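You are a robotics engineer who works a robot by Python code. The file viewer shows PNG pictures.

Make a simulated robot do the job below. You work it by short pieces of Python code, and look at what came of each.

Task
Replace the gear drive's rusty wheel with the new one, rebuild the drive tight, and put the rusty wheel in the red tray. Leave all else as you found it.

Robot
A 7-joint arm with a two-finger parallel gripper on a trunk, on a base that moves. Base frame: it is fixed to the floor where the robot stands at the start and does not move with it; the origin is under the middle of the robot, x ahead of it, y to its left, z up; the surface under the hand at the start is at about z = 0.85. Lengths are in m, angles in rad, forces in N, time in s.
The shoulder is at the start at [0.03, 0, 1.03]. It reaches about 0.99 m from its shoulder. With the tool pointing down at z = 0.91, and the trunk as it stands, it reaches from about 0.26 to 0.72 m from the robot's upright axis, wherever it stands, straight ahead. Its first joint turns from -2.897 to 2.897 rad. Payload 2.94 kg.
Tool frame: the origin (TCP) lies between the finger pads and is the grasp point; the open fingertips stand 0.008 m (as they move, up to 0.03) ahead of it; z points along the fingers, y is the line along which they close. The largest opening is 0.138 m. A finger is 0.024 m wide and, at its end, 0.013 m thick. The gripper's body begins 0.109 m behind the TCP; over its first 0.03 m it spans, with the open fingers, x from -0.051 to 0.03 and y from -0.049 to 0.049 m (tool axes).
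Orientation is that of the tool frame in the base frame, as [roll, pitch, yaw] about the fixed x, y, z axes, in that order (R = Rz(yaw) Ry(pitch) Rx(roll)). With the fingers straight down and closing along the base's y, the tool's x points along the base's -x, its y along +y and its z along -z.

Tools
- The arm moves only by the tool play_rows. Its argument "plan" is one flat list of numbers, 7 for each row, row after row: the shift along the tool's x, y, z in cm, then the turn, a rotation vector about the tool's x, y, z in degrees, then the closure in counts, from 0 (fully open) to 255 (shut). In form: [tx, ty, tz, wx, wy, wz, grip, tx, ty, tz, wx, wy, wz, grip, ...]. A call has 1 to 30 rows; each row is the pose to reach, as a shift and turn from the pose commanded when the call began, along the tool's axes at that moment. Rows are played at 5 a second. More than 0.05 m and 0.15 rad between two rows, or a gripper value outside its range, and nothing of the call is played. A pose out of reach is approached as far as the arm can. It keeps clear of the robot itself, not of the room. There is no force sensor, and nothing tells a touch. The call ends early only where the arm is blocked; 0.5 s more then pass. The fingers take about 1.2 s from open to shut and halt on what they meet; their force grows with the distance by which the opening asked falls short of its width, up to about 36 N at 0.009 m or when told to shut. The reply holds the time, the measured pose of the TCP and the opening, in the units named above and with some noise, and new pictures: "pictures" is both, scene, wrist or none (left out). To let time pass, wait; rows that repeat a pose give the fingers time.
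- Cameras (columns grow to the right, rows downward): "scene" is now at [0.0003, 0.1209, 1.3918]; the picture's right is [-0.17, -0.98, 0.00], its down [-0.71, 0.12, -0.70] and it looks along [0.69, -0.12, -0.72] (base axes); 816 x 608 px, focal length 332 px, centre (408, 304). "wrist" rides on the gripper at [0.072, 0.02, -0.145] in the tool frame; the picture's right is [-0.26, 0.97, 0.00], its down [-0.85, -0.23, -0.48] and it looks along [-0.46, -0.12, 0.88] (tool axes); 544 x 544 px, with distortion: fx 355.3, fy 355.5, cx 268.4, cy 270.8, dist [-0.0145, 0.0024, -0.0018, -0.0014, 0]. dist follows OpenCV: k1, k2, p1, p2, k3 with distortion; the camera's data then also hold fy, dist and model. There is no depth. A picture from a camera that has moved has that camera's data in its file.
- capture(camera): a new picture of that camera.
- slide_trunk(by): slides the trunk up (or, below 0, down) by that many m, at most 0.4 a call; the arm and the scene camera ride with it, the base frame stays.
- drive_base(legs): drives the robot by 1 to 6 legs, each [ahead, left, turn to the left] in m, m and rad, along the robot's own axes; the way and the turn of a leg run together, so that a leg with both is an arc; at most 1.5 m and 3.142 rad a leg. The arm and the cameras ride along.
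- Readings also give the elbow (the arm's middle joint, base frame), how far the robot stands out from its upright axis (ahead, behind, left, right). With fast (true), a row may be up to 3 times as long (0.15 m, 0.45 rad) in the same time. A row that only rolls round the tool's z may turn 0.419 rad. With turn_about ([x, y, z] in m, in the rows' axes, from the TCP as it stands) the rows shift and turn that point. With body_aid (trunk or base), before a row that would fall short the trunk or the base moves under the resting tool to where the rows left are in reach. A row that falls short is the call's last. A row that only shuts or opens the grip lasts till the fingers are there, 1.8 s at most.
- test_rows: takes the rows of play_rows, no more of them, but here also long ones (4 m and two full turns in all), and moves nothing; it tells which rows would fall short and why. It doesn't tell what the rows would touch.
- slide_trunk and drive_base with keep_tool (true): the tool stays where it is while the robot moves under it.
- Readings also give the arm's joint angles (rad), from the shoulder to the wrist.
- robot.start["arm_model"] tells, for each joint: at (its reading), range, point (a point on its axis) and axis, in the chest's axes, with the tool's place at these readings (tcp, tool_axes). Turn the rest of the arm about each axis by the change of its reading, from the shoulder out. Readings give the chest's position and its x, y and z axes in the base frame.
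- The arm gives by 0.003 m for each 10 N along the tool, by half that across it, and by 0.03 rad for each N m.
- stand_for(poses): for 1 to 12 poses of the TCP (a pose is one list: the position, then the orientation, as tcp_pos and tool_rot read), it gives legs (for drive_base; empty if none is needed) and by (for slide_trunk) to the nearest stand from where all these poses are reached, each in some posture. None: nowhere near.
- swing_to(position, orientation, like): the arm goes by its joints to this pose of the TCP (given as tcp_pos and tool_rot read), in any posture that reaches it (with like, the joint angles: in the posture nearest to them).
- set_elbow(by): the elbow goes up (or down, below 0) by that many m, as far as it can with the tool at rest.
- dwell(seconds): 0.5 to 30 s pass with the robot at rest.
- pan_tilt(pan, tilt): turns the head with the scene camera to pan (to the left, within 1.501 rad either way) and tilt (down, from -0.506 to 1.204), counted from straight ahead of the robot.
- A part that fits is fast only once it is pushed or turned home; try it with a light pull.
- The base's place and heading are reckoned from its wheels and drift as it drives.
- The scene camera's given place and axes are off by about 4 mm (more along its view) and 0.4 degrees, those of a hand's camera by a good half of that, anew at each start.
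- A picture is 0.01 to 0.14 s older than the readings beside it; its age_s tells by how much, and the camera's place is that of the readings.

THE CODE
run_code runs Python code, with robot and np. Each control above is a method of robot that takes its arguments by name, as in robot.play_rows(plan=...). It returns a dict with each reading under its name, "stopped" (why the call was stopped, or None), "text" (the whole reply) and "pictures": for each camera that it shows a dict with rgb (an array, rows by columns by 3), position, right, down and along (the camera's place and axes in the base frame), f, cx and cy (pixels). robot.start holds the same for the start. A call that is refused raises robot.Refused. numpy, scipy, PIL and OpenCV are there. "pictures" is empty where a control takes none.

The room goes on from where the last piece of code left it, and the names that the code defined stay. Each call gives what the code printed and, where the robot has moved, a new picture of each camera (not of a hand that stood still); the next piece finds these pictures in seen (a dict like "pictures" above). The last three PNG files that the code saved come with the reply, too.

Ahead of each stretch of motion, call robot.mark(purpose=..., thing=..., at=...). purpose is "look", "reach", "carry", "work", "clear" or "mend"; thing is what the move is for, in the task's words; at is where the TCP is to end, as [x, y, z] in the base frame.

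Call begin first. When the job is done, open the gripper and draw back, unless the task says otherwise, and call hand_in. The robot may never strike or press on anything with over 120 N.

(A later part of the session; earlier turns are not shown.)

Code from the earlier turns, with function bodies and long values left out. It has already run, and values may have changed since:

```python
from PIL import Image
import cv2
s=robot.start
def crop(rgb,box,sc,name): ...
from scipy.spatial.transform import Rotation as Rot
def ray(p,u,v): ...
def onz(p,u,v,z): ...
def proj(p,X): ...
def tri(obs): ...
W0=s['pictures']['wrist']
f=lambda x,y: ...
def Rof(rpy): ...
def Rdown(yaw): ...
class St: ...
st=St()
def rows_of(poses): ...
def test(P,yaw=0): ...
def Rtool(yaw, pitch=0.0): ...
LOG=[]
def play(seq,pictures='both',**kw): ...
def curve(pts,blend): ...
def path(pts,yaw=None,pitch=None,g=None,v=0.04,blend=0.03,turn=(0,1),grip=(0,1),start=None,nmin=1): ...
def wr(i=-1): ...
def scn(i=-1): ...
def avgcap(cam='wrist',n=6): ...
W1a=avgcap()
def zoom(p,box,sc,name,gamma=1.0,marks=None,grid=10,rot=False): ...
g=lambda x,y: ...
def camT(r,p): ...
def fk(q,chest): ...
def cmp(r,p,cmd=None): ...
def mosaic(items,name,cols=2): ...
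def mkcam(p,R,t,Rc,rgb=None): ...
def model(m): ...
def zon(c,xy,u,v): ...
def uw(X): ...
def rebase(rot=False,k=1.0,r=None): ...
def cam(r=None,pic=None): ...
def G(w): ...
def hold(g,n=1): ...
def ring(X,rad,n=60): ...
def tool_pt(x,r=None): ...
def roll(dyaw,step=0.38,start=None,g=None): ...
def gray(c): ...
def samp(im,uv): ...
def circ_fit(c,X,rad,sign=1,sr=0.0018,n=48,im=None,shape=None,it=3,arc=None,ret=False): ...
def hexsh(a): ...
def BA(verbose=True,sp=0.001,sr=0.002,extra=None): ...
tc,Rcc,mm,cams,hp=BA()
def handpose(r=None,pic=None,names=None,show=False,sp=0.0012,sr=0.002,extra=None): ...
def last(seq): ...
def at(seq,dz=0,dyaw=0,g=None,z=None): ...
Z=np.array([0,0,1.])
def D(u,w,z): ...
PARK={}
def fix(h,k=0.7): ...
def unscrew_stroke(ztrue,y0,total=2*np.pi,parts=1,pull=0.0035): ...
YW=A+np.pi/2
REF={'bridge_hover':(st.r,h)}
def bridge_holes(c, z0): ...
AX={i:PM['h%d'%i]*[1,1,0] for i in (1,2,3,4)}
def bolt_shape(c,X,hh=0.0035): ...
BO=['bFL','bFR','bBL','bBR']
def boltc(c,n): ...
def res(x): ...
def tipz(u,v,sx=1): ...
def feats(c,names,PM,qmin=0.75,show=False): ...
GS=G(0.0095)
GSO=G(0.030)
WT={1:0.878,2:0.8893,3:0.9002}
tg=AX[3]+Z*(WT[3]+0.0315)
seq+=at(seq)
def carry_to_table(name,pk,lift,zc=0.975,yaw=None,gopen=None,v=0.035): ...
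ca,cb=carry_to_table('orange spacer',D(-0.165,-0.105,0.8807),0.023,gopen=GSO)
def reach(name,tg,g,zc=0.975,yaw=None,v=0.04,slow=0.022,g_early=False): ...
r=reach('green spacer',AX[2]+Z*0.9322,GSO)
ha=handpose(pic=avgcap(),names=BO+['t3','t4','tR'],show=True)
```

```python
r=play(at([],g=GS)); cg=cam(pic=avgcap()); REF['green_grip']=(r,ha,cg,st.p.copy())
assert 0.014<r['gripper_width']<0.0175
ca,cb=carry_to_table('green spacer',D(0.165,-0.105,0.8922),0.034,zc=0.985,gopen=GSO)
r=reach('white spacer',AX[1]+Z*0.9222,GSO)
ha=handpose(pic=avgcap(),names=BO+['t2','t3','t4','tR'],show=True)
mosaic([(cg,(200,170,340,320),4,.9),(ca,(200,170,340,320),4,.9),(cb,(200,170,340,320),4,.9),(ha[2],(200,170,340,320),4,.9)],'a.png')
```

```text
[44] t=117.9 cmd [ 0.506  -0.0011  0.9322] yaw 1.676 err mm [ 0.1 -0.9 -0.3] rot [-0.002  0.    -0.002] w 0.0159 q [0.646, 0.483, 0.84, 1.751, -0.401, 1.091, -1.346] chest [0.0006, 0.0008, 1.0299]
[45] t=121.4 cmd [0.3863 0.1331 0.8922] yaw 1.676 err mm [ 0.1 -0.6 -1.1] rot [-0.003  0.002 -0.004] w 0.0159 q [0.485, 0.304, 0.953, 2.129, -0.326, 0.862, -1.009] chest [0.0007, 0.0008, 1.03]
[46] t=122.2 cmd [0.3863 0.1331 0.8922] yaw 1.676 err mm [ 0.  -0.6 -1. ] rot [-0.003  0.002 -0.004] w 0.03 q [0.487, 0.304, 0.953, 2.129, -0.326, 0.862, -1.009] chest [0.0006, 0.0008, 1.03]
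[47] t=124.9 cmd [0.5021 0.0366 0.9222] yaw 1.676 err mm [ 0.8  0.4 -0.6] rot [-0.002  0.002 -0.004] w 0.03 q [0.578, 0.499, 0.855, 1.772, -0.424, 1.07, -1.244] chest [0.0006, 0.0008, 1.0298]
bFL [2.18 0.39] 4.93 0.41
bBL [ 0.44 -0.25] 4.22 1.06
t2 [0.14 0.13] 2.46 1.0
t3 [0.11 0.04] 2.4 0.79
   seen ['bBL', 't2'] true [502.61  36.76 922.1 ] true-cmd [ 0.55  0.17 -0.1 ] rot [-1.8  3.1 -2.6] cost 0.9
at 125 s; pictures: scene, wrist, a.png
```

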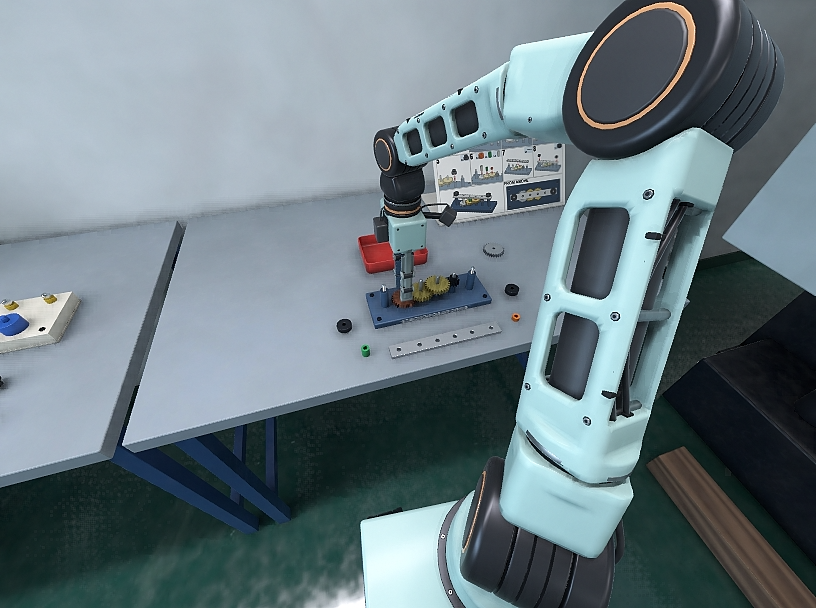

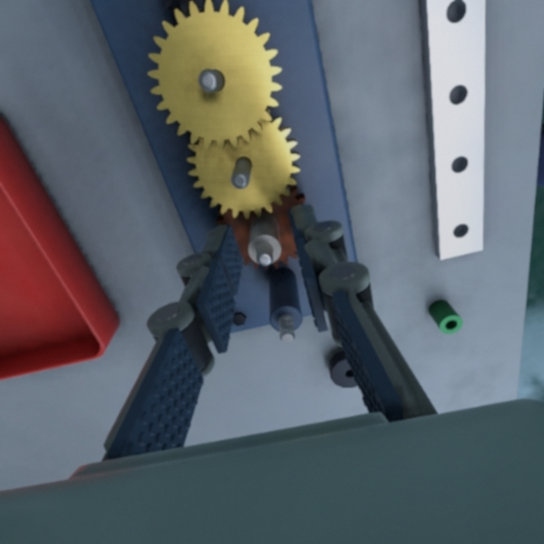

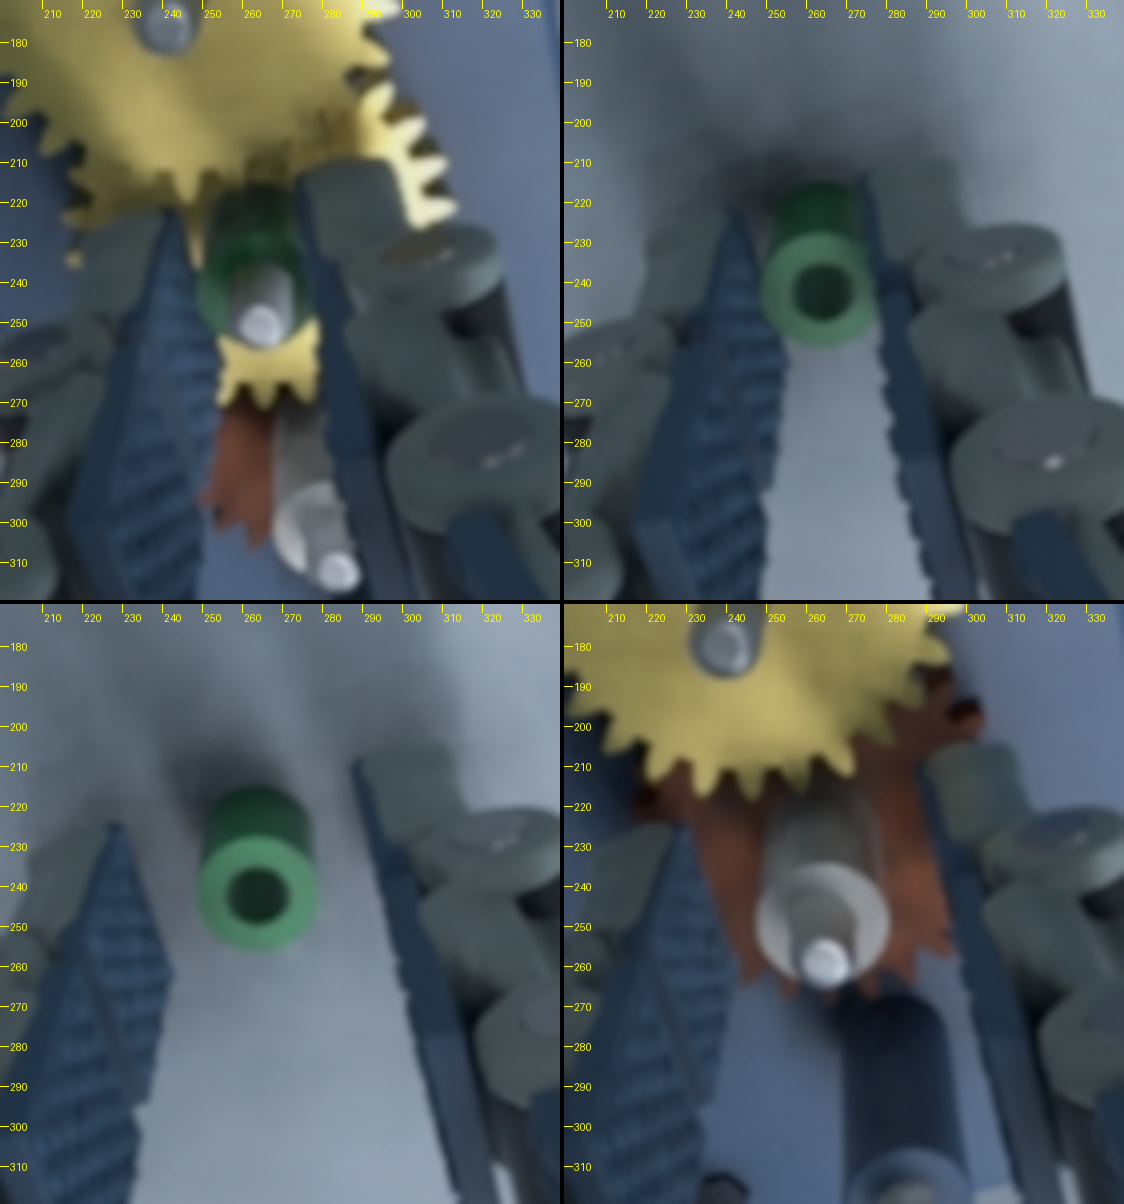

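```python
r=play(at([],g=GS)); cg=cam(pic=avgcap()); REF['white_grip']=(r,ha,cg,st.p.copy())
assert 0.014<r['gripper_width']<0.0175
ca,cb=carry_to_table('white spacer',D(0.205,-0.105,0.8941),0.045,zc=0.987,gopen=GSO)
GWO=G(0.070); GW=G(0.046)
r=reach('upper yellow wheel',AX[3]+Z*0.917,GWO)
ha=handpose(pic=avgcap(),names=BO+['t1','t2','t3','t4','tR'],show=True)
mosaic([(cg,(200,170,340,320),4,.9),(ca,(200,170,340,320),4,.9),(cb,(200,170,340,320),4,.9),(ha[2],(180,160,360,320),3.2,.9)],'a.png')
```

```text
[48] t=125.9 cmd [0.5021 0.0366 0.9222] yaw 1.676 err mm [ 0.8  0.4 -0.7] rot [-0.002  0.002 -0.004] w 0.0159 q [0.579, 0.499, 0.855, 1.773, -0.424, 1.07, -1.244] chest [0.0006, 0.0008, 1.0298]
[49] t=129.6 cmd [0.3821 0.1729 0.8941] yaw 1.676 err mm [ 0.5  0.2 -0.2] rot [-0.003  0.002 -0.004] w 0.0159 q [0.374, 0.342, 0.958, 2.087, -0.361, 0.888, -0.881] chest [0.0006, 0.0009, 1.0297]
[50] t=130.1 cmd [0.3821 0.1729 0.8941] yaw 1.676 err mm [ 0.6 -0.  -0.2] rot [-0.003  0.002 -0.004] w 0.0299 q [0.374, 0.342, 0.958, 2.087, -0.361, 0.888, -0.881] chest [0.0006, 0.0008, 1.0297]
[51] t=133.2 cmd [ 0.51   -0.0388  0.917 ] yaw 1.676 err mm [ 0.1  1.  -1.2] rot [-0.002 -0.001 -0.004] w 0.071 q [0.702, 0.517, 0.819, 1.752, -0.428, 1.061, -1.408] chest [0.0007, 0.0008, 1.0297]
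bFL [-0.26  0.24] 4.39 0.72
bBL [-0.06 -0.19] 4.18 0.93
bBR [-0.87  0.51] 4.53 1.1
t1 [-0.8  0.7] 2.95 0.69
t2 [-0.83  0.4 ] 2.71 0.71
t3 [-0.99  0.23] 2.5 1.0
t4 [-0.26  0.79] 3.25 0.77
tR [-1.01  0.26] 3.25 0.75
   seen ['bBL', 'bBR', 't3'] true [510.84 -38.34 916.39] true-cmd [ 0.83  0.45 -0.61] rot [-1.7  2.3 -2.2] cost 4.5
at 133 s; pictures: scene, wrist, a.png
```

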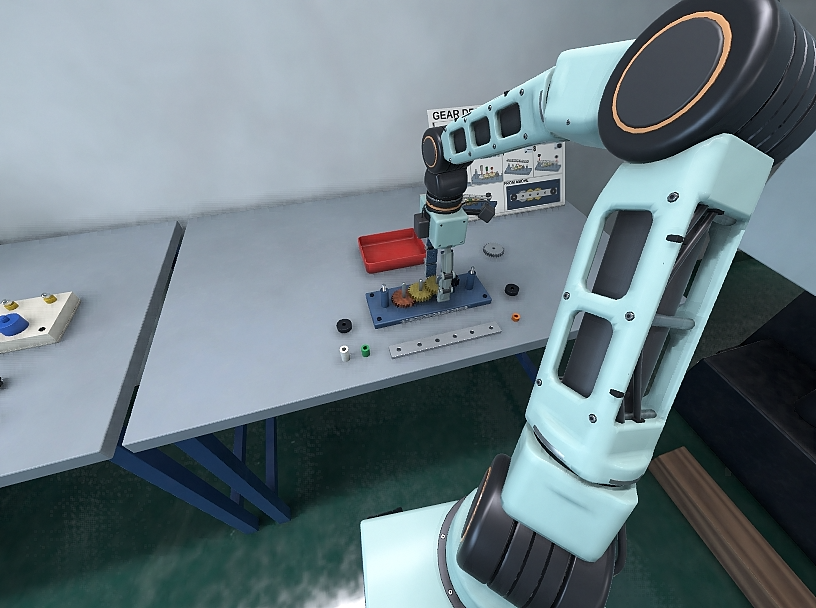

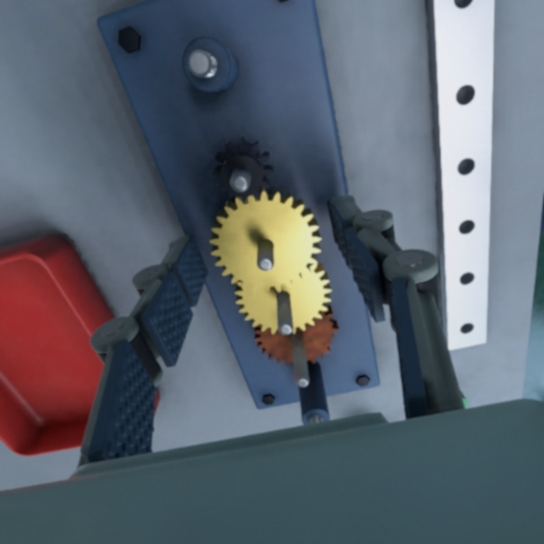

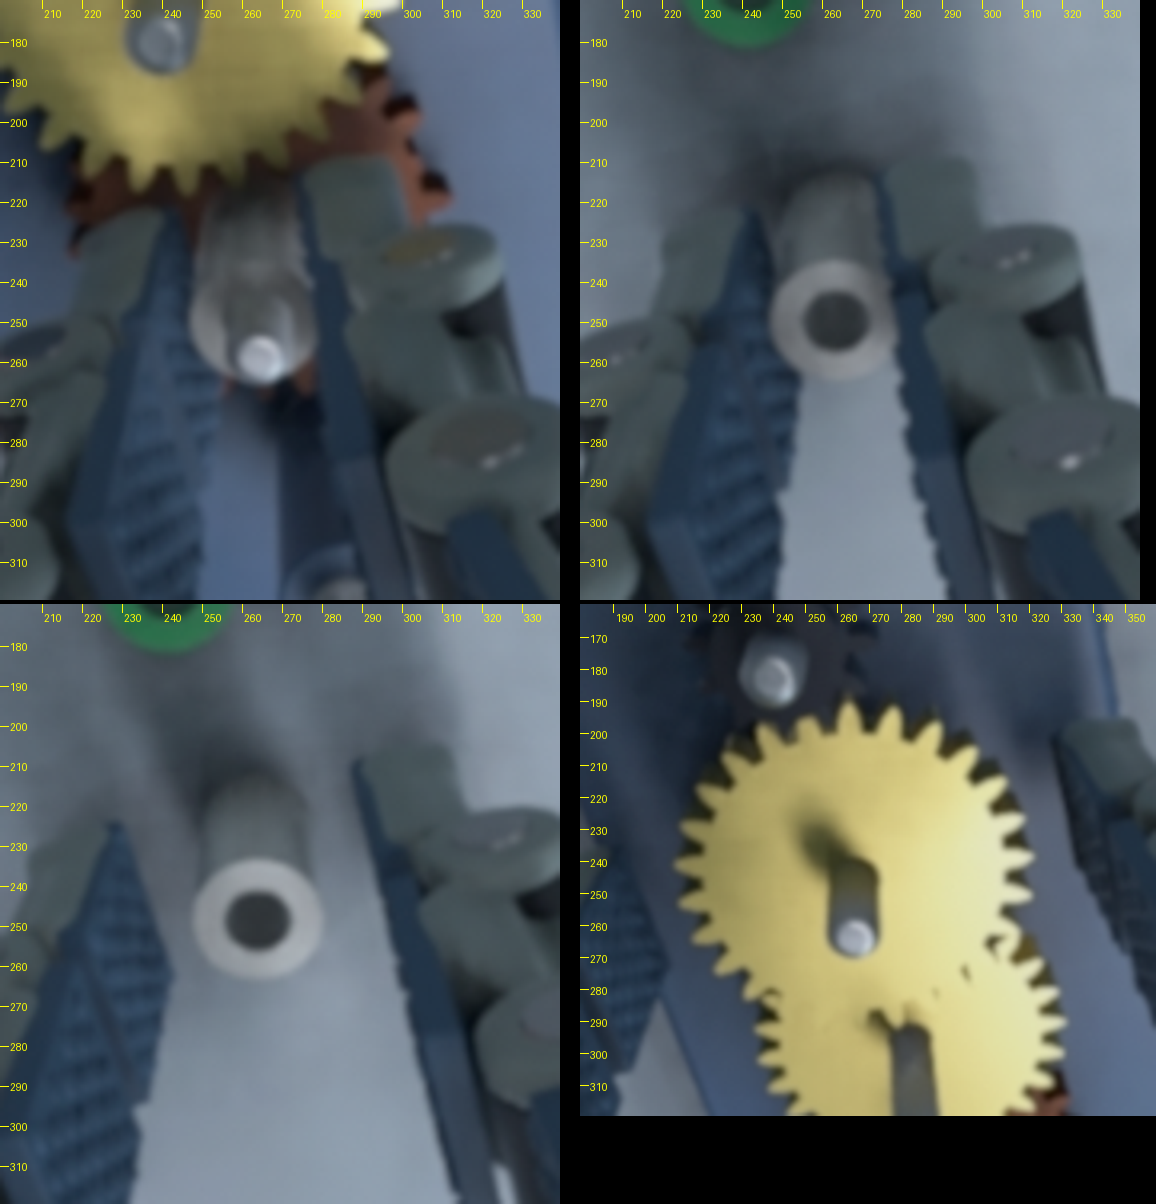

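```python
fix(ha,0.8)
seq=[(AX[3]+Z*0.9166,st.yaw,0,G(0.062))]; seq+=at(seq,g=GW)
r=play(seq); hg=handpose(pic=avgcap(),names=BO+['t1','t2','t3','t4','tR']); REF['w3_grip']=(r,hg,hg[2],st.p.copy())
robot.mark(purpose='carry',thing='upper yellow wheel, to the table',at=list(map(float,D(-0.115,0.125,0.8875))))
r=play(path([st.p+Z*0.045],v=0.009)); hu=handpose(pic=avgcap(),names=BO+['tR']); REF['w3_up']=(r,hu,hu[2],st.p.copy())
mosaic([(hg[2],(180,120,360,400),3.5,.8),(hu[2],(180,120,360,400),3.5,.8)],'a.png')
crop(avgcap('scene')['rgb'],(360,230,510,340),7,'b.png')
```

```text
[52] t=134.4 cmd [ 0.51   -0.0388  0.9166] yaw 1.676 err mm [ 0.4 -1.1 -0.3] rot [-0.002 -0.003 -0.004] w 0.055 q [0.703, 0.513, 0.819, 1.754, -0.426, 1.059, -1.41] chest [0.0006, 0.0008, 1.0297]
   seen ['bBL', 'bBR', 't3'] true [510.03 -38.73 916.66] true-cmd [0.02 0.06 0.06] rot [-1.9  0.7 -1.8] cost 5.3
[53] t=136.2 cmd [ 0.51   -0.0388  0.9616] yaw 1.676 err mm [-1.2 -1.2 -0.1] rot [-0.002 -0.001 -0.004] w 0.055 q [0.728, 0.454, 0.848, 1.693, -0.368, 1.162, -1.454] chest [0.0007, 0.0008, 1.0297]
   seen ['bFL', 'bBL', 'bBR', 'tR'] true [509.29 -39.28 962.04] true-cmd [-0.73 -0.49  0.44] rot [-1.7 -0.2 -1.6] cost 1.9
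at 136 s; pictures: scene, wrist, a.png, b.png
```

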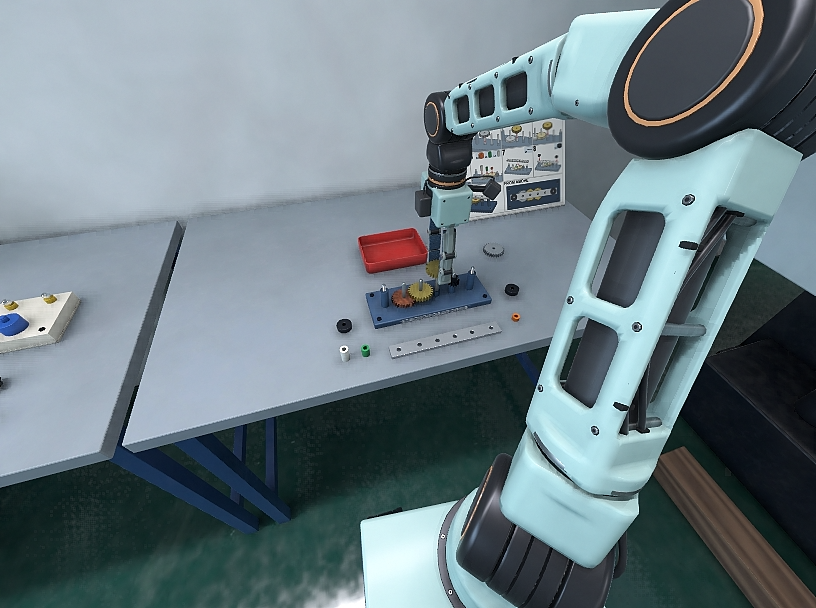

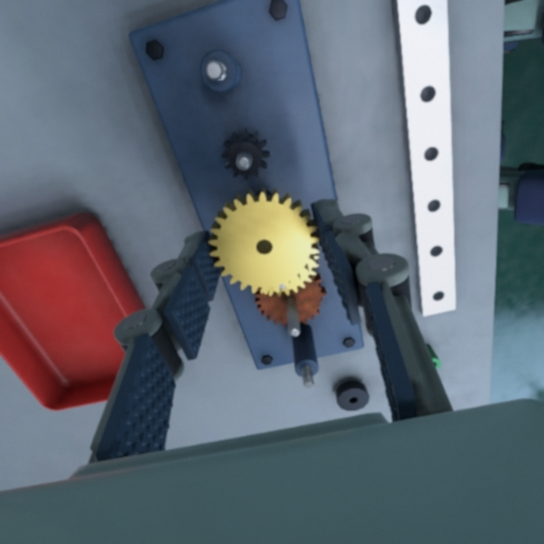

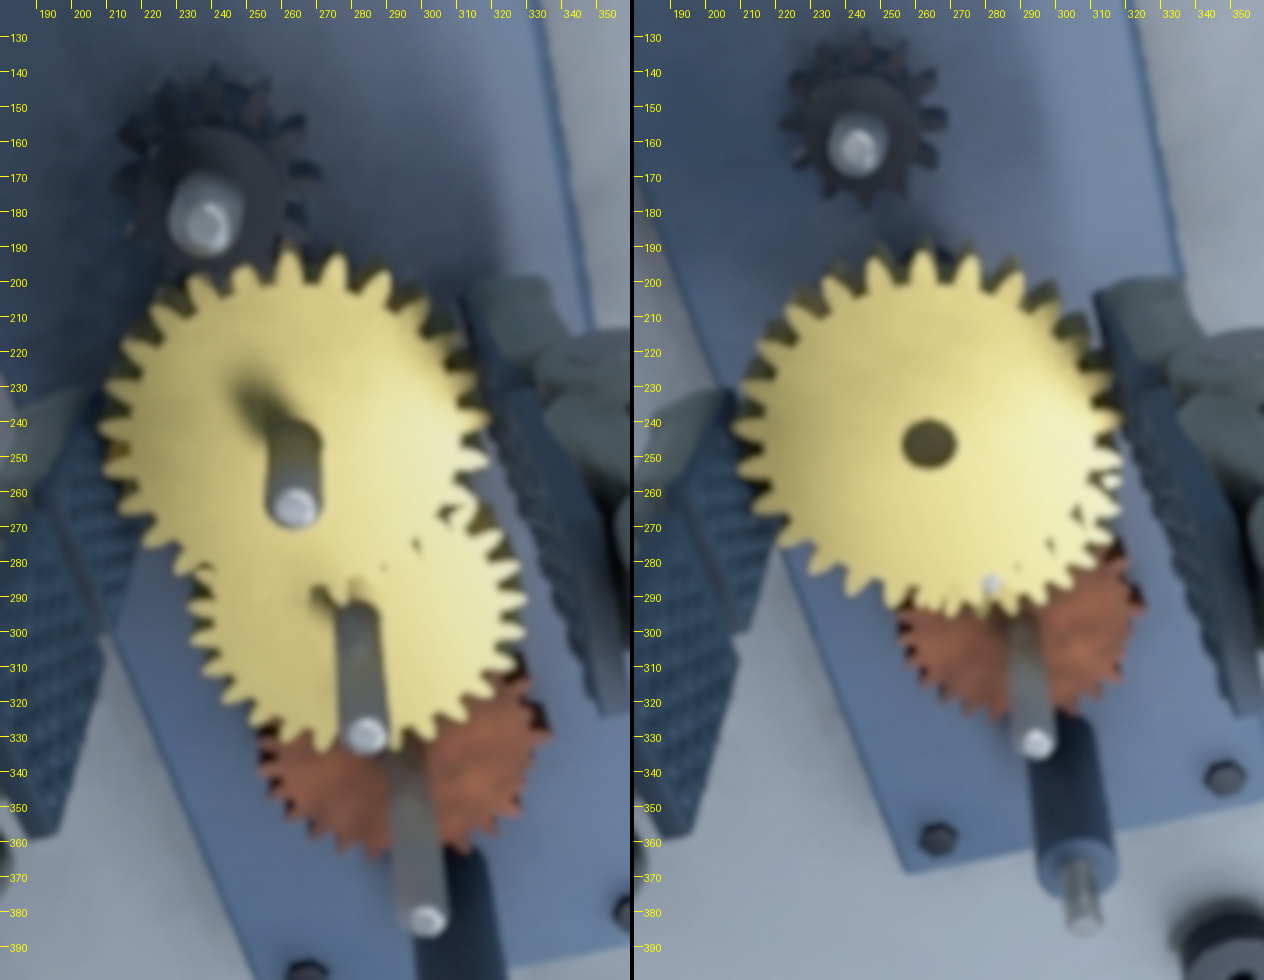

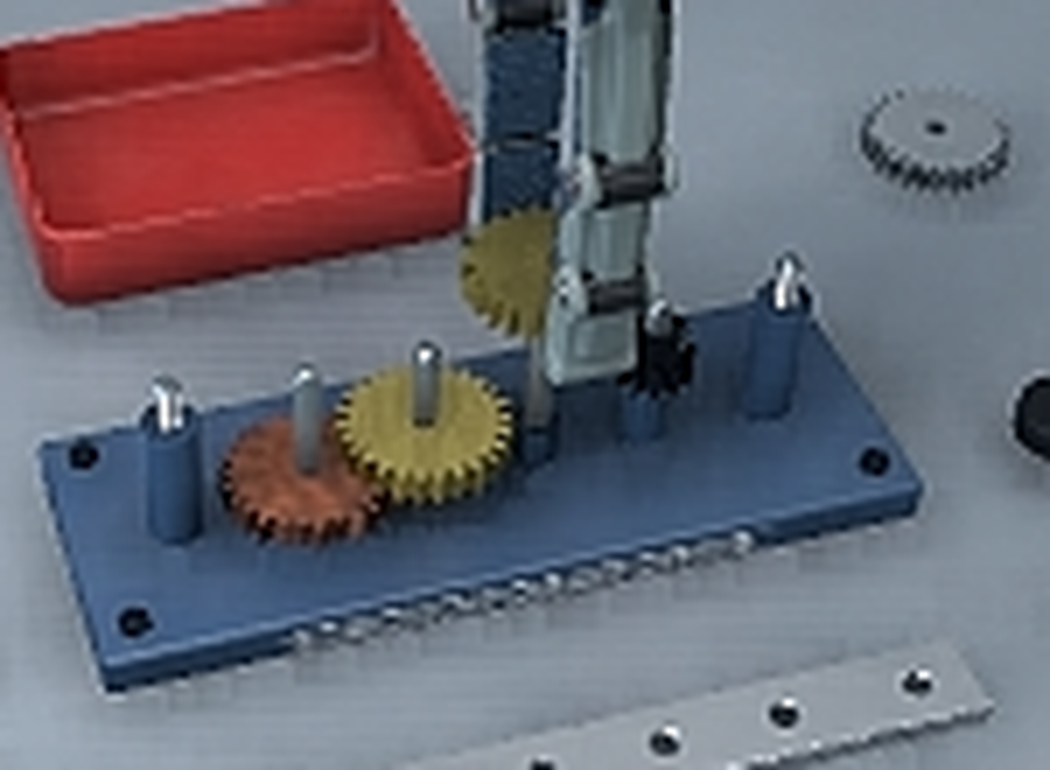

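```python
pk=D(-0.118,0.125,0.8872); p0=st.p.copy()
seq=path([p0*[1,1,0]+Z*0.977,pk*[1,1,0]+Z*0.977,pk+Z*0.005],v=0.035,blend=[0.012,0.045]); seq+=path([pk],start=seq[-1],nmin=2)
r=play(seq); ca=cam(pic=avgcap(n=4))
robot.mark(purpose='clear',thing='upper yellow wheel',at=list(map(float,st.p+Z*0.03)))
r=play(at([],g=GWO)); cb=cam(pic=avgcap(n=4))
PARK['w3']=dict(p=st.p.copy(),yaw=st.yaw,pic=cb,r=r,held=ca)
def intool(c): return mkcam(np.zeros(3),Rot.identity(),tc,Rcc,c['rgb'])
for c_ in (hu[2],ca,cb): print(circ_fit(intool(c_),[0,0,0.0165],0.0042,1))
mosaic([(ca,(180,160,360,320),3.5,.9),(cb,(180,160,360,320),3.5,.9)],'a.png')
r=reach('lower yellow wheel',AX[2]+Z*0.9057,GWO)
ha=handpose(pic=avgcap(),names=BO+['t1','t2','t3','t4','tR'],show=True)
zoom(ha[2],(180,100,360,400),3.5,'b.png',.8)
```

```text
[54] t=138.7 cmd [ 0.6447 -0.1242  0.8872] yaw 1.676 err mm [-1.2 -1.2 -0.2] rot [-0.002 -0.001 -0.004] w 0.055 q [0.552, 0.923, 0.707, 1.108, -0.571, 1.293, -1.576] chest [0.0008, 0.0008, 1.0297]
[55] t=139.3 cmd [ 0.6447 -0.1242  0.8872] yaw 1.676 err mm [-1.1 -1.4  0. ] rot [-0.002 -0.003 -0.004] w 0.0712 q [0.552, 0.923, 0.707, 1.107, -0.571, 1.293, -1.576] chest [0.0006, 0.0008, 1.0297]
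(array([-0.0001, -0.    ,  0.0165]), np.float64(0.003870573090099346), np.float64(1.0))
(array([-0.0001, -0.    ,  0.0165]), np.float64(0.003889018446009902), np.float64(1.0))
(array([-0.0001,  0.0001,  0.0165]), np.float64(0.003868796821262372), np.float64(1.0))
[56] t=142.3 cmd [ 0.506  -0.0011  0.9057] yaw 1.676 err mm [-0.7  0.5 -1. ] rot [-0.002 -0.001 -0.004] w 0.0712 q [0.63, 0.513, 0.819, 1.789, -0.435, 1.028, -1.321] chest [0.0006, 0.0008, 1.0294]
bFL [-0.04 -0.01] 4.38 0.98
bBL [ 0.13 -0.39] 4.25 0.87
t1 [-0.71  0.36] 2.82 0.85
t2 [-0.71  0.08] 2.52 0.92
t3 [0.07 0.73] 3.25 0.62
t4 [0.08 0.74] 3.31 0.69
   seen ['bFL', 't2'] true [505.86  -1.15 905.51] true-cmd [-0.18 -0.05 -0.19] rot [-2.4  0.  -2.1] cost 1.6
at 142 s; pictures: scene, wrist, a.png, b.png
```

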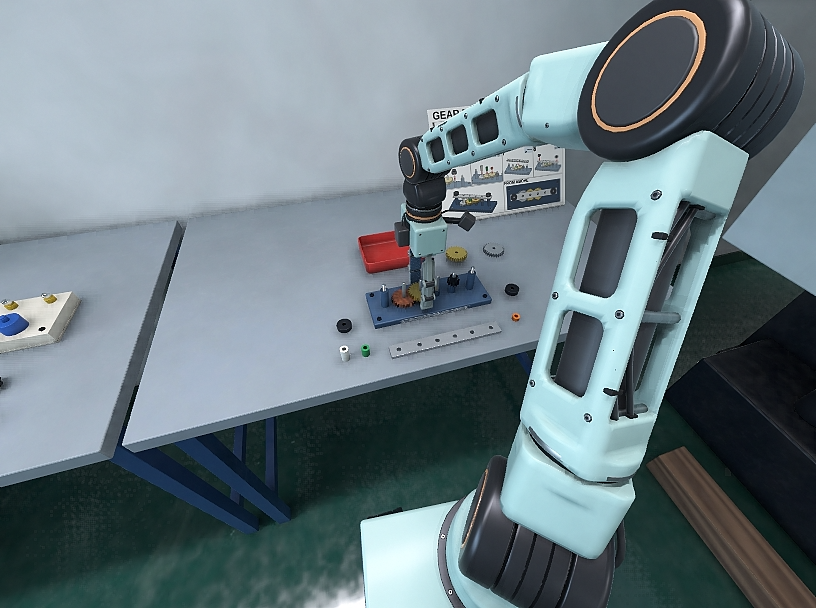

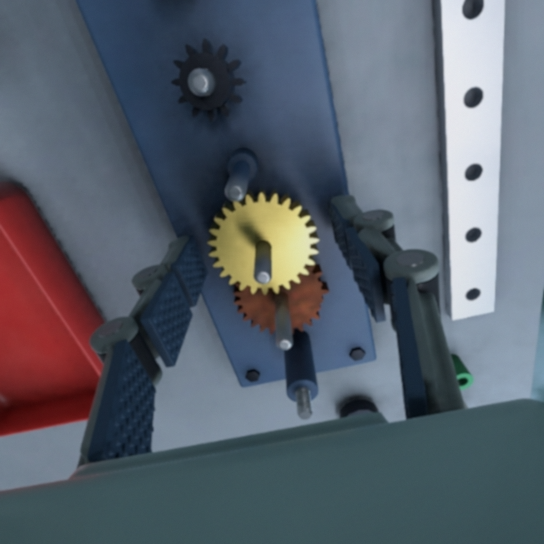

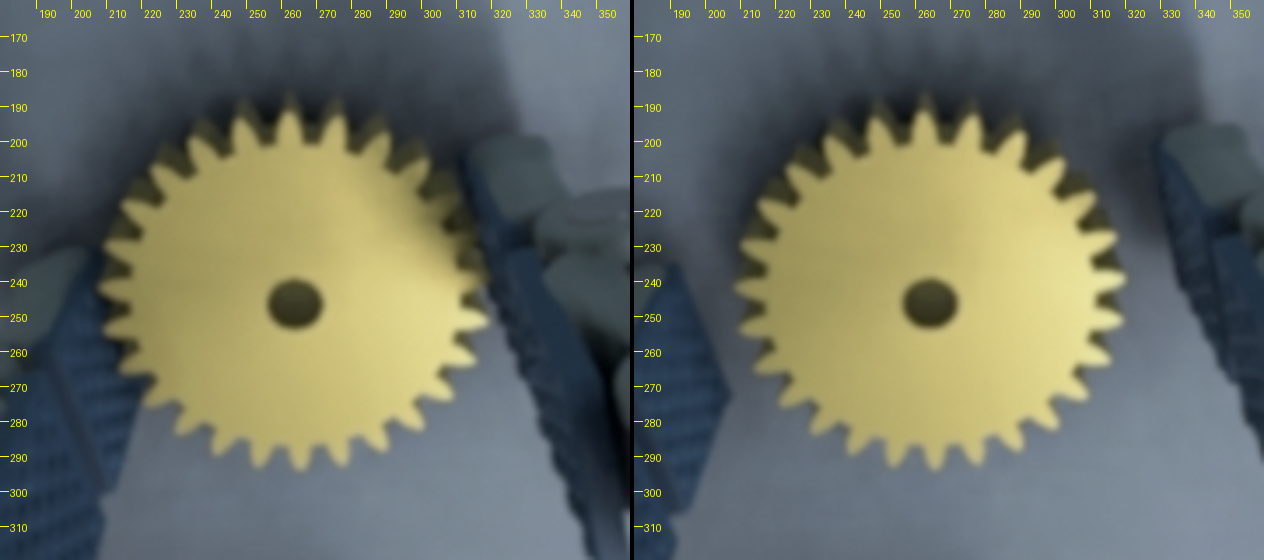

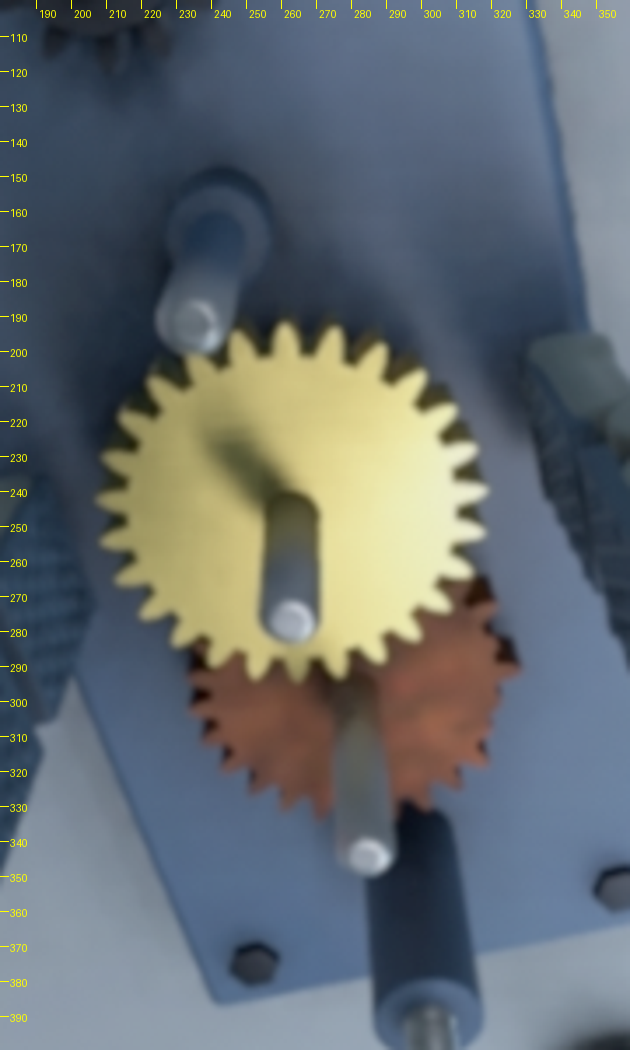

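```python
r=play(at([],g=GW)); hg=handpose(pic=avgcap(),names=BO+['t1','t2']); REF['w2_grip']=(r,hg,hg[2],st.p.copy())
assert 0.053<r['gripper_width']<0.057
def carry_to_table(name,key,pk,lift,zc=0.975,yaw=None,gopen=None,v=0.035):
    robot.mark(purpose='carry',thing=name+', to the table',at=list(map(float,pk)))
    p0=st.p.copy(); zc=max(zc,p0[2]+lift+0.012); n=int(np.ceil(lift/0.010))
    seq=[(p0+Z*lift*k/n*(0.6+0.4*k/n),st.yaw,0,st.g) for k in range(1,n+1)]
    seq+=path([p0*[1,1,0]+Z*zc,pk*[1,1,0]+Z*zc,pk+Z*0.005],start=seq[-1],v=v,blend=[0.012,0.045],yaw=yaw,turn=(0.1,0.9))
    seq+=path([pk],start=seq[-1],nmin=2)
    r=play(seq); ca=cam(pic=avgcap(n=4))
    if r['stopped']: return ca,ca
    robot.mark(purpose='clear',thing=name,at=list(map(float,st.p+Z*0.03)))
    r=play(at([],g=gopen)); cb=cam(pic=avgcap(n=4))
    PARK[key]=dict(p=st.p.copy(),yaw=st.yaw,pic=cb,r=r,held=ca)
    return ca,cb
ca,cb=carry_to_table('lower yellow wheel','w2',D(0.19,0.075,0.8872),0.055,zc=0.977,gopen=GWO)
for c_ in (ca,cb): print(circ_fit(intool(c_),[0,0,0.0165],0.0042,1))
mosaic([(ca,(180,160,360,320),3.5,.9),(cb,(180,160,360,320),3.5,.9)],'a.png')
r=reach('rusty wheel',AX[1]+Z*0.8990,GWO)
ha=handpose(pic=avgcap(),names=BO+['t1','t2','t3','t4','tR'],show=True)
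zoom(ha[2],(160,30,380,400),3,'b.png',.8)
```

```text
[57] t=143.1 cmd [ 0.506  -0.0011  0.9057] yaw 1.676 err mm [-0.5  0.6 -0.9] rot [-0.002 -0.003 -0.004] w 0.0548 q [0.63, 0.513, 0.819, 1.789, -0.435, 1.026, -1.321] chest [0.0007, 0.0008, 1.0294]
   seen ['bFL', 'bBL', 't2'] true [506.11  -0.75 905.07] true-cmd [ 0.07  0.35 -0.63] rot [-1.  -1.3 -0. ] cost 3.6
[58] t=147.0 cmd [0.5627 0.1769 0.8872] yaw 1.676 err mm [ 0.1 -0.9 -0.3] rot [-0.002 -0.001 -0.004] w 0.0548 q [0.175, 0.761, 0.782, 1.454, -0.562, 1.157, -0.977] chest [0.0008, 0.0008, 1.0296]
[59] t=147.6 cmd [0.5627 0.1769 0.8872] yaw 1.676 err mm [-0.1 -0.4 -0.4] rot [-0.002 -0.003 -0.004] w 0.0711 q [0.175, 0.759, 0.782, 1.459, -0.562, 1.155, -0.976] chest [0.0006, 0.0008, 1.0297]
(array([-0.0002, -0.    ,  0.0165]), np.float64(0.0038895224209092184), np.float64(1.0))
(array([ 0.0005, -0.0006,  0.0165]), np.float64(0.003873040188372011), np.float64(1.0))
[60] t=150.5 cmd [0.5021 0.0366 0.899 ] yaw 1.676 err mm [-0.6 -0.6 -1.5] rot [-0.002 -0.001 -0.004] w 0.0711 q [0.565, 0.529, 0.836, 1.806, -0.459, 1.012, -1.222] chest [0.0008, -0.0, 1.0315]
bFL [-0.22 -0.93] 4.44 0.87
bBL [-0.31 -1.17] 4.25 0.83
t1 [-1.01 -0.44] 2.74 0.9
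t2 [-0.54 -0.9 ] 3.76 0.65
t3 [-0.2  -0.24] 3.25 0.69
   seen ['t1'] true [502.48  36.28 897.76] true-cmd [ 0.42 -0.32 -1.24] rot [-1.9 -0.7 -4.4] cost 0.4
at 150 s; pictures: scene, wrist, a.png, b.png
```

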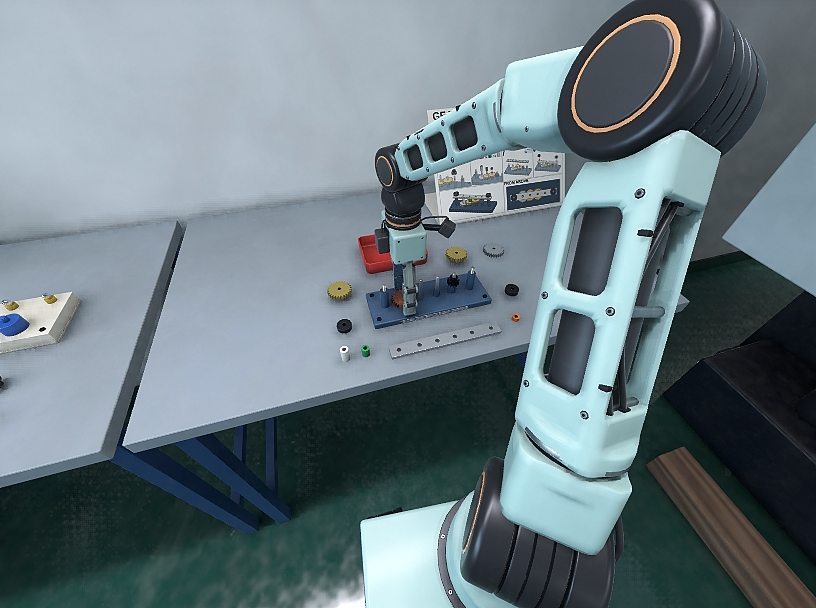

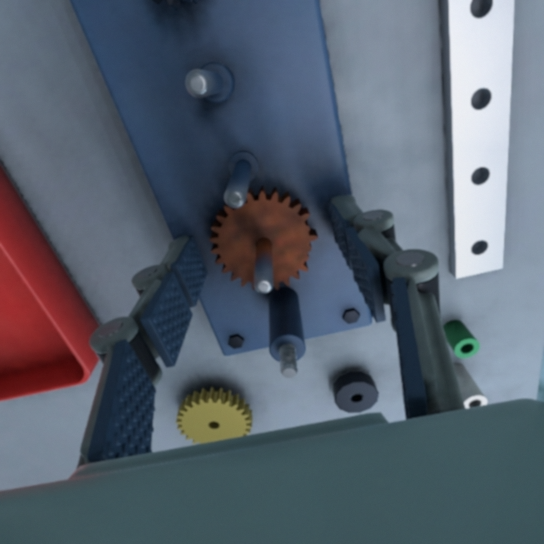

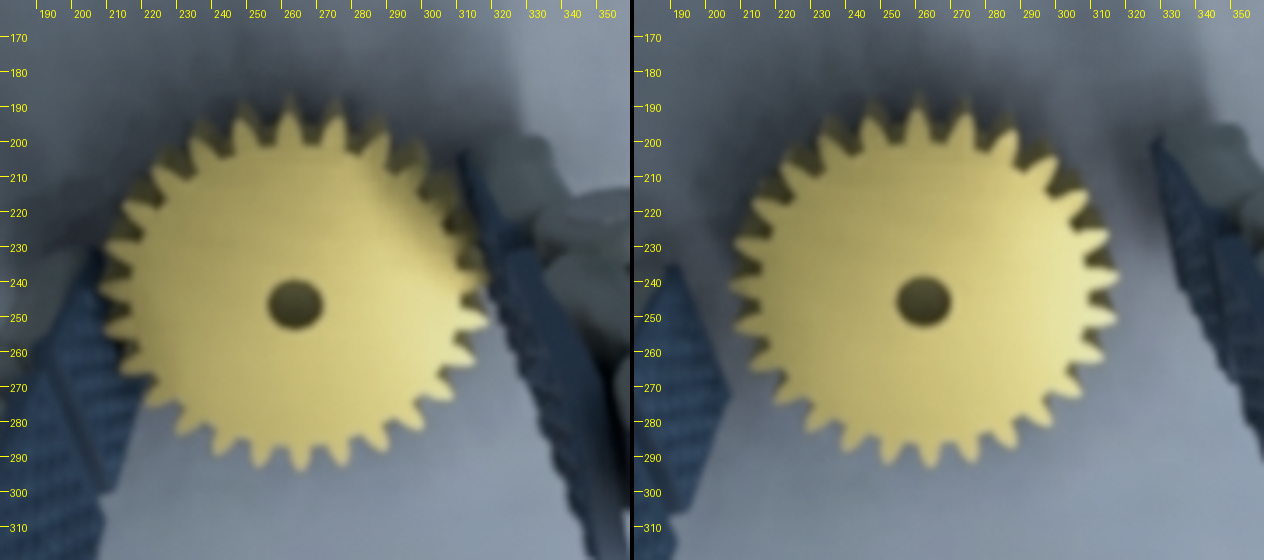

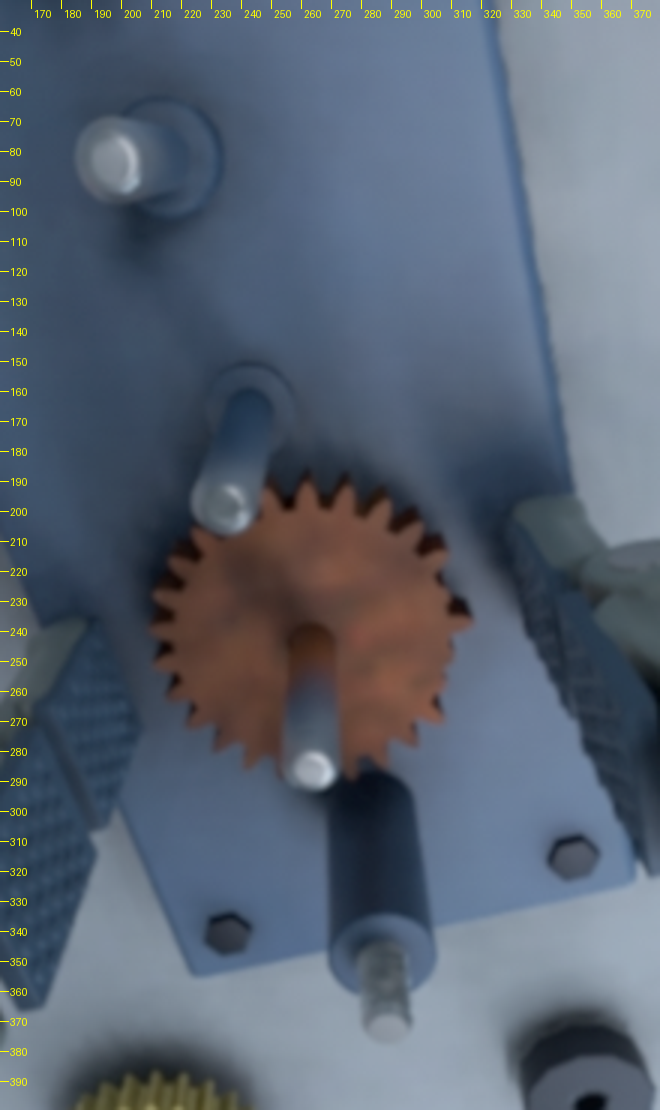

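```python
r=play(at([],g=GW)); hg=handpose(pic=avgcap(),names=BO+['t1','t2']); REF['w1_grip']=(r,hg,hg[2],st.p.copy())
assert 0.051<r['gripper_width']<0.057
ca,cb=carry_to_table('rusty wheel','rusty',D(0.26,0.075,0.8807),0.055,zc=0.972,gopen=GWO)
mosaic([(ca,(180,160,360,320),3.5,.9),(cb,(180,160,360,320),3.5,.9)],'a.png')
def topview(c,X,half=0.036,n=360):
    a=np.linspace(-half,half,n); uu,vv=np.meshgrid(a,a)
    P=np.array(X)+np.stack([-vv,-uu,0*uu],-1).reshape(-1,3)   # up = +x, left = +y
    uv=proj(c,P).astype(np.float32).reshape(n,n,2); return cv2.remap(c['rgb'],uv[...,0],uv[...,1],cv2.INTER_CUBIC)
Xn=np.array([0.6579,-0.2326,0.860])
vs=[cam(s,W0),cam(LOG[0]['r'],W1a),cam(LOG[21]['r']),cam(LOG[23]['r']),PARK['kR']['pic'],cam(LOG[54]['r'])]
M=np.concatenate([np.concatenate([topview(v,Xn) for v in vs[i:i+3]],1) for i in (0,3)],0); Image.fromarray(M).save('b.png')
```

```text
[61] t=151.2 cmd [0.5021 0.0366 0.899 ] yaw 1.676 err mm [-0.5 -0.7 -1.5] rot [-0.002 -0.001 -0.004] w 0.0551 q [0.565, 0.529, 0.836, 1.806, -0.459, 1.012, -1.22] chest [0.0009, -0.0, 1.0315]
   seen ['bBL', 't1'] true [502.35  36.28 898.01] true-cmd [ 0.29 -0.31 -0.99] rot [ 0.4  0.7 -0.1] cost 5.9
[62] t=155.4 cmd [0.5553 0.2465 0.8807] yaw 1.676 err mm [ 1.8 -0.4 -1.5] rot [-0.002 -0.001 -0.004] w 0.0551 q [0.017, 0.815, 0.761, 1.37, -0.576, 1.183, -0.871] chest [0.001, 0.0001, 1.0314]
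[63] t=156.2 cmd [0.5553 0.2465 0.8807] yaw 1.676 err mm [ 1.9 -0.4 -1.4] rot [-0.002 -0.001 -0.004] w 0.0706 q [0.017, 0.815, 0.761, 1.37, -0.576, 1.183, -0.871] chest [0.0009, -0.0, 1.0314]
at 156 s; pictures: scene, wrist, a.png, b.png
```

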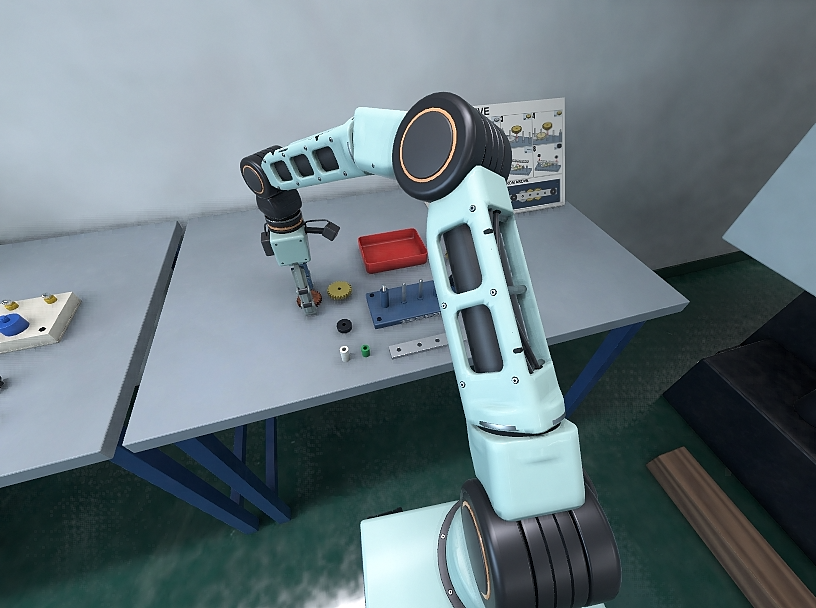

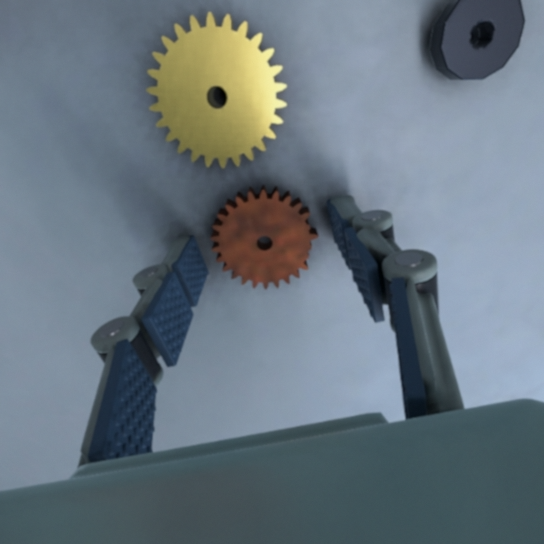

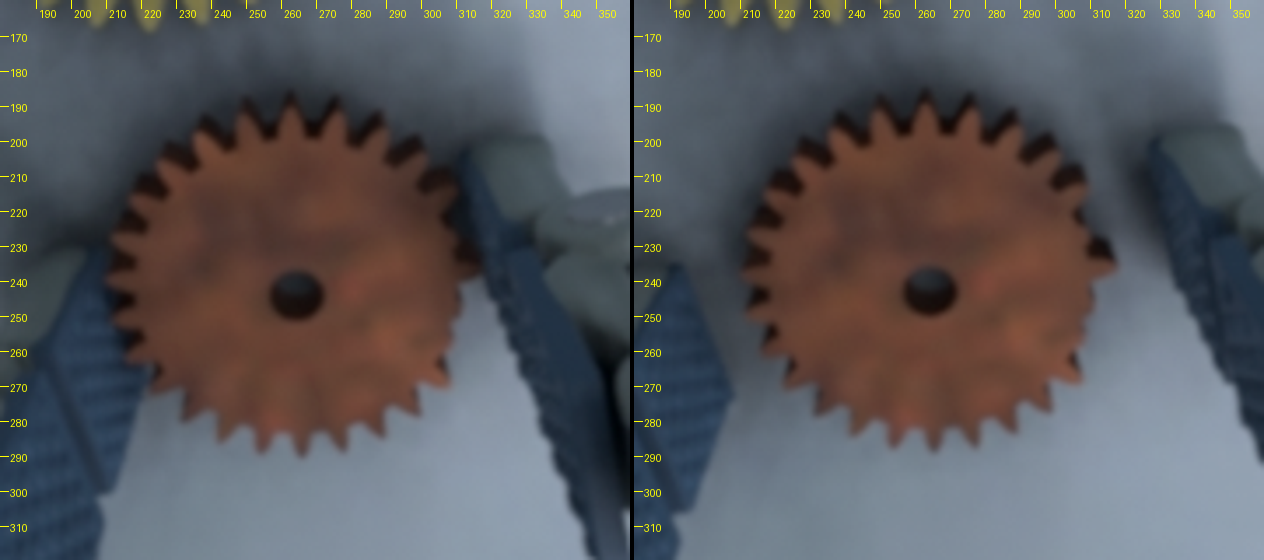

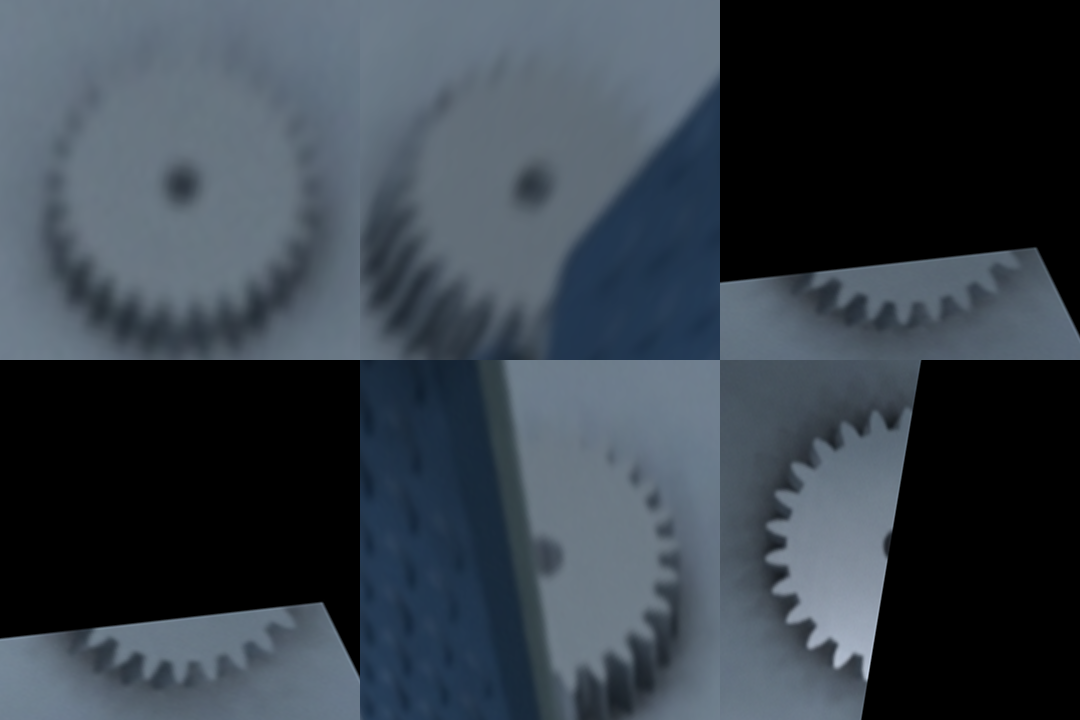

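```python
Xn=np.array([0.6567,-0.2333,0.860])
robot.mark(purpose='reach',thing='new wheel',at=[0.6567,-0.2333,0.881])
p0=st.p.copy()
r=play(path([p0*[1,1,0]+Z*0.975,Xn*[1,1,0]+Z*0.975,Xn*[1,1,0]+Z*0.90],v=0.04,blend=[0.045,0.05]))
c=cam(pic=avgcap())
def gear_phase(c,X,N=26,r0=0.0245,r1=0.027,arcs=None,im=None):
    im=gray(c) if im is None else im; a=np.linspace(0,2*np.pi,1040,endpoint=False); I=0
    for rr in np.linspace(r0,r1,5): I=I+samp(im,proj(c,np.array(X)+rr*np.stack([np.cos(a),np.sin(a),0*a],1)))/5
    from scipy.ndimage import uniform_filter1d
    I=I-uniform_filter1d(I,int(1040/N),mode='wrap'); zc=I*np.exp(1j*N*a)
    return [(k*45,round(float(np.degrees(np.angle(zc[k*130:(k+1)*130].sum()))/N%(360/N)),1),round(float(abs(zc[k*130:(k+1)*130].mean())),1)) for k in range(8)]
X,rad,q=circ_fit(c,Xn,0.004,1,sr=0.003,it=4); print(X,rad,q,'wanted phase',np.degrees(YW)%(360/26)); print(gear_phase(c,X))
Image.fromarray(topview(c,X,n=720)).save('a.png')
Xnew=X.copy()
```

```text
[64] t=160.7 cmd [ 0.6567 -0.2333  0.9   ] yaw 1.676 err mm [-1.6  0.2 -0.6] rot [-0.     0.002 -0.002] w 0.0706 q [0.599, 1.051, 0.679, 0.778, -0.581, 1.45, -1.813] chest [-0.0004, 0.0001, 1.0301]
[ 0.6577 -0.2332  0.86  ] 0.003781293782234652 1.0 wanted phase 12.947666292847956
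[(0, 12.2, 13.7), (45, 12.2, 17.5), (90, 12.3, 23.0), (135, 12.1, 37.0), (180, 12.3, 37.4), (225, 12.1, 43.8), (270, 12.0, 26.7), (315, 11.9, 19.2)]
at 161 s; pictures: scene, wrist, a.png
```

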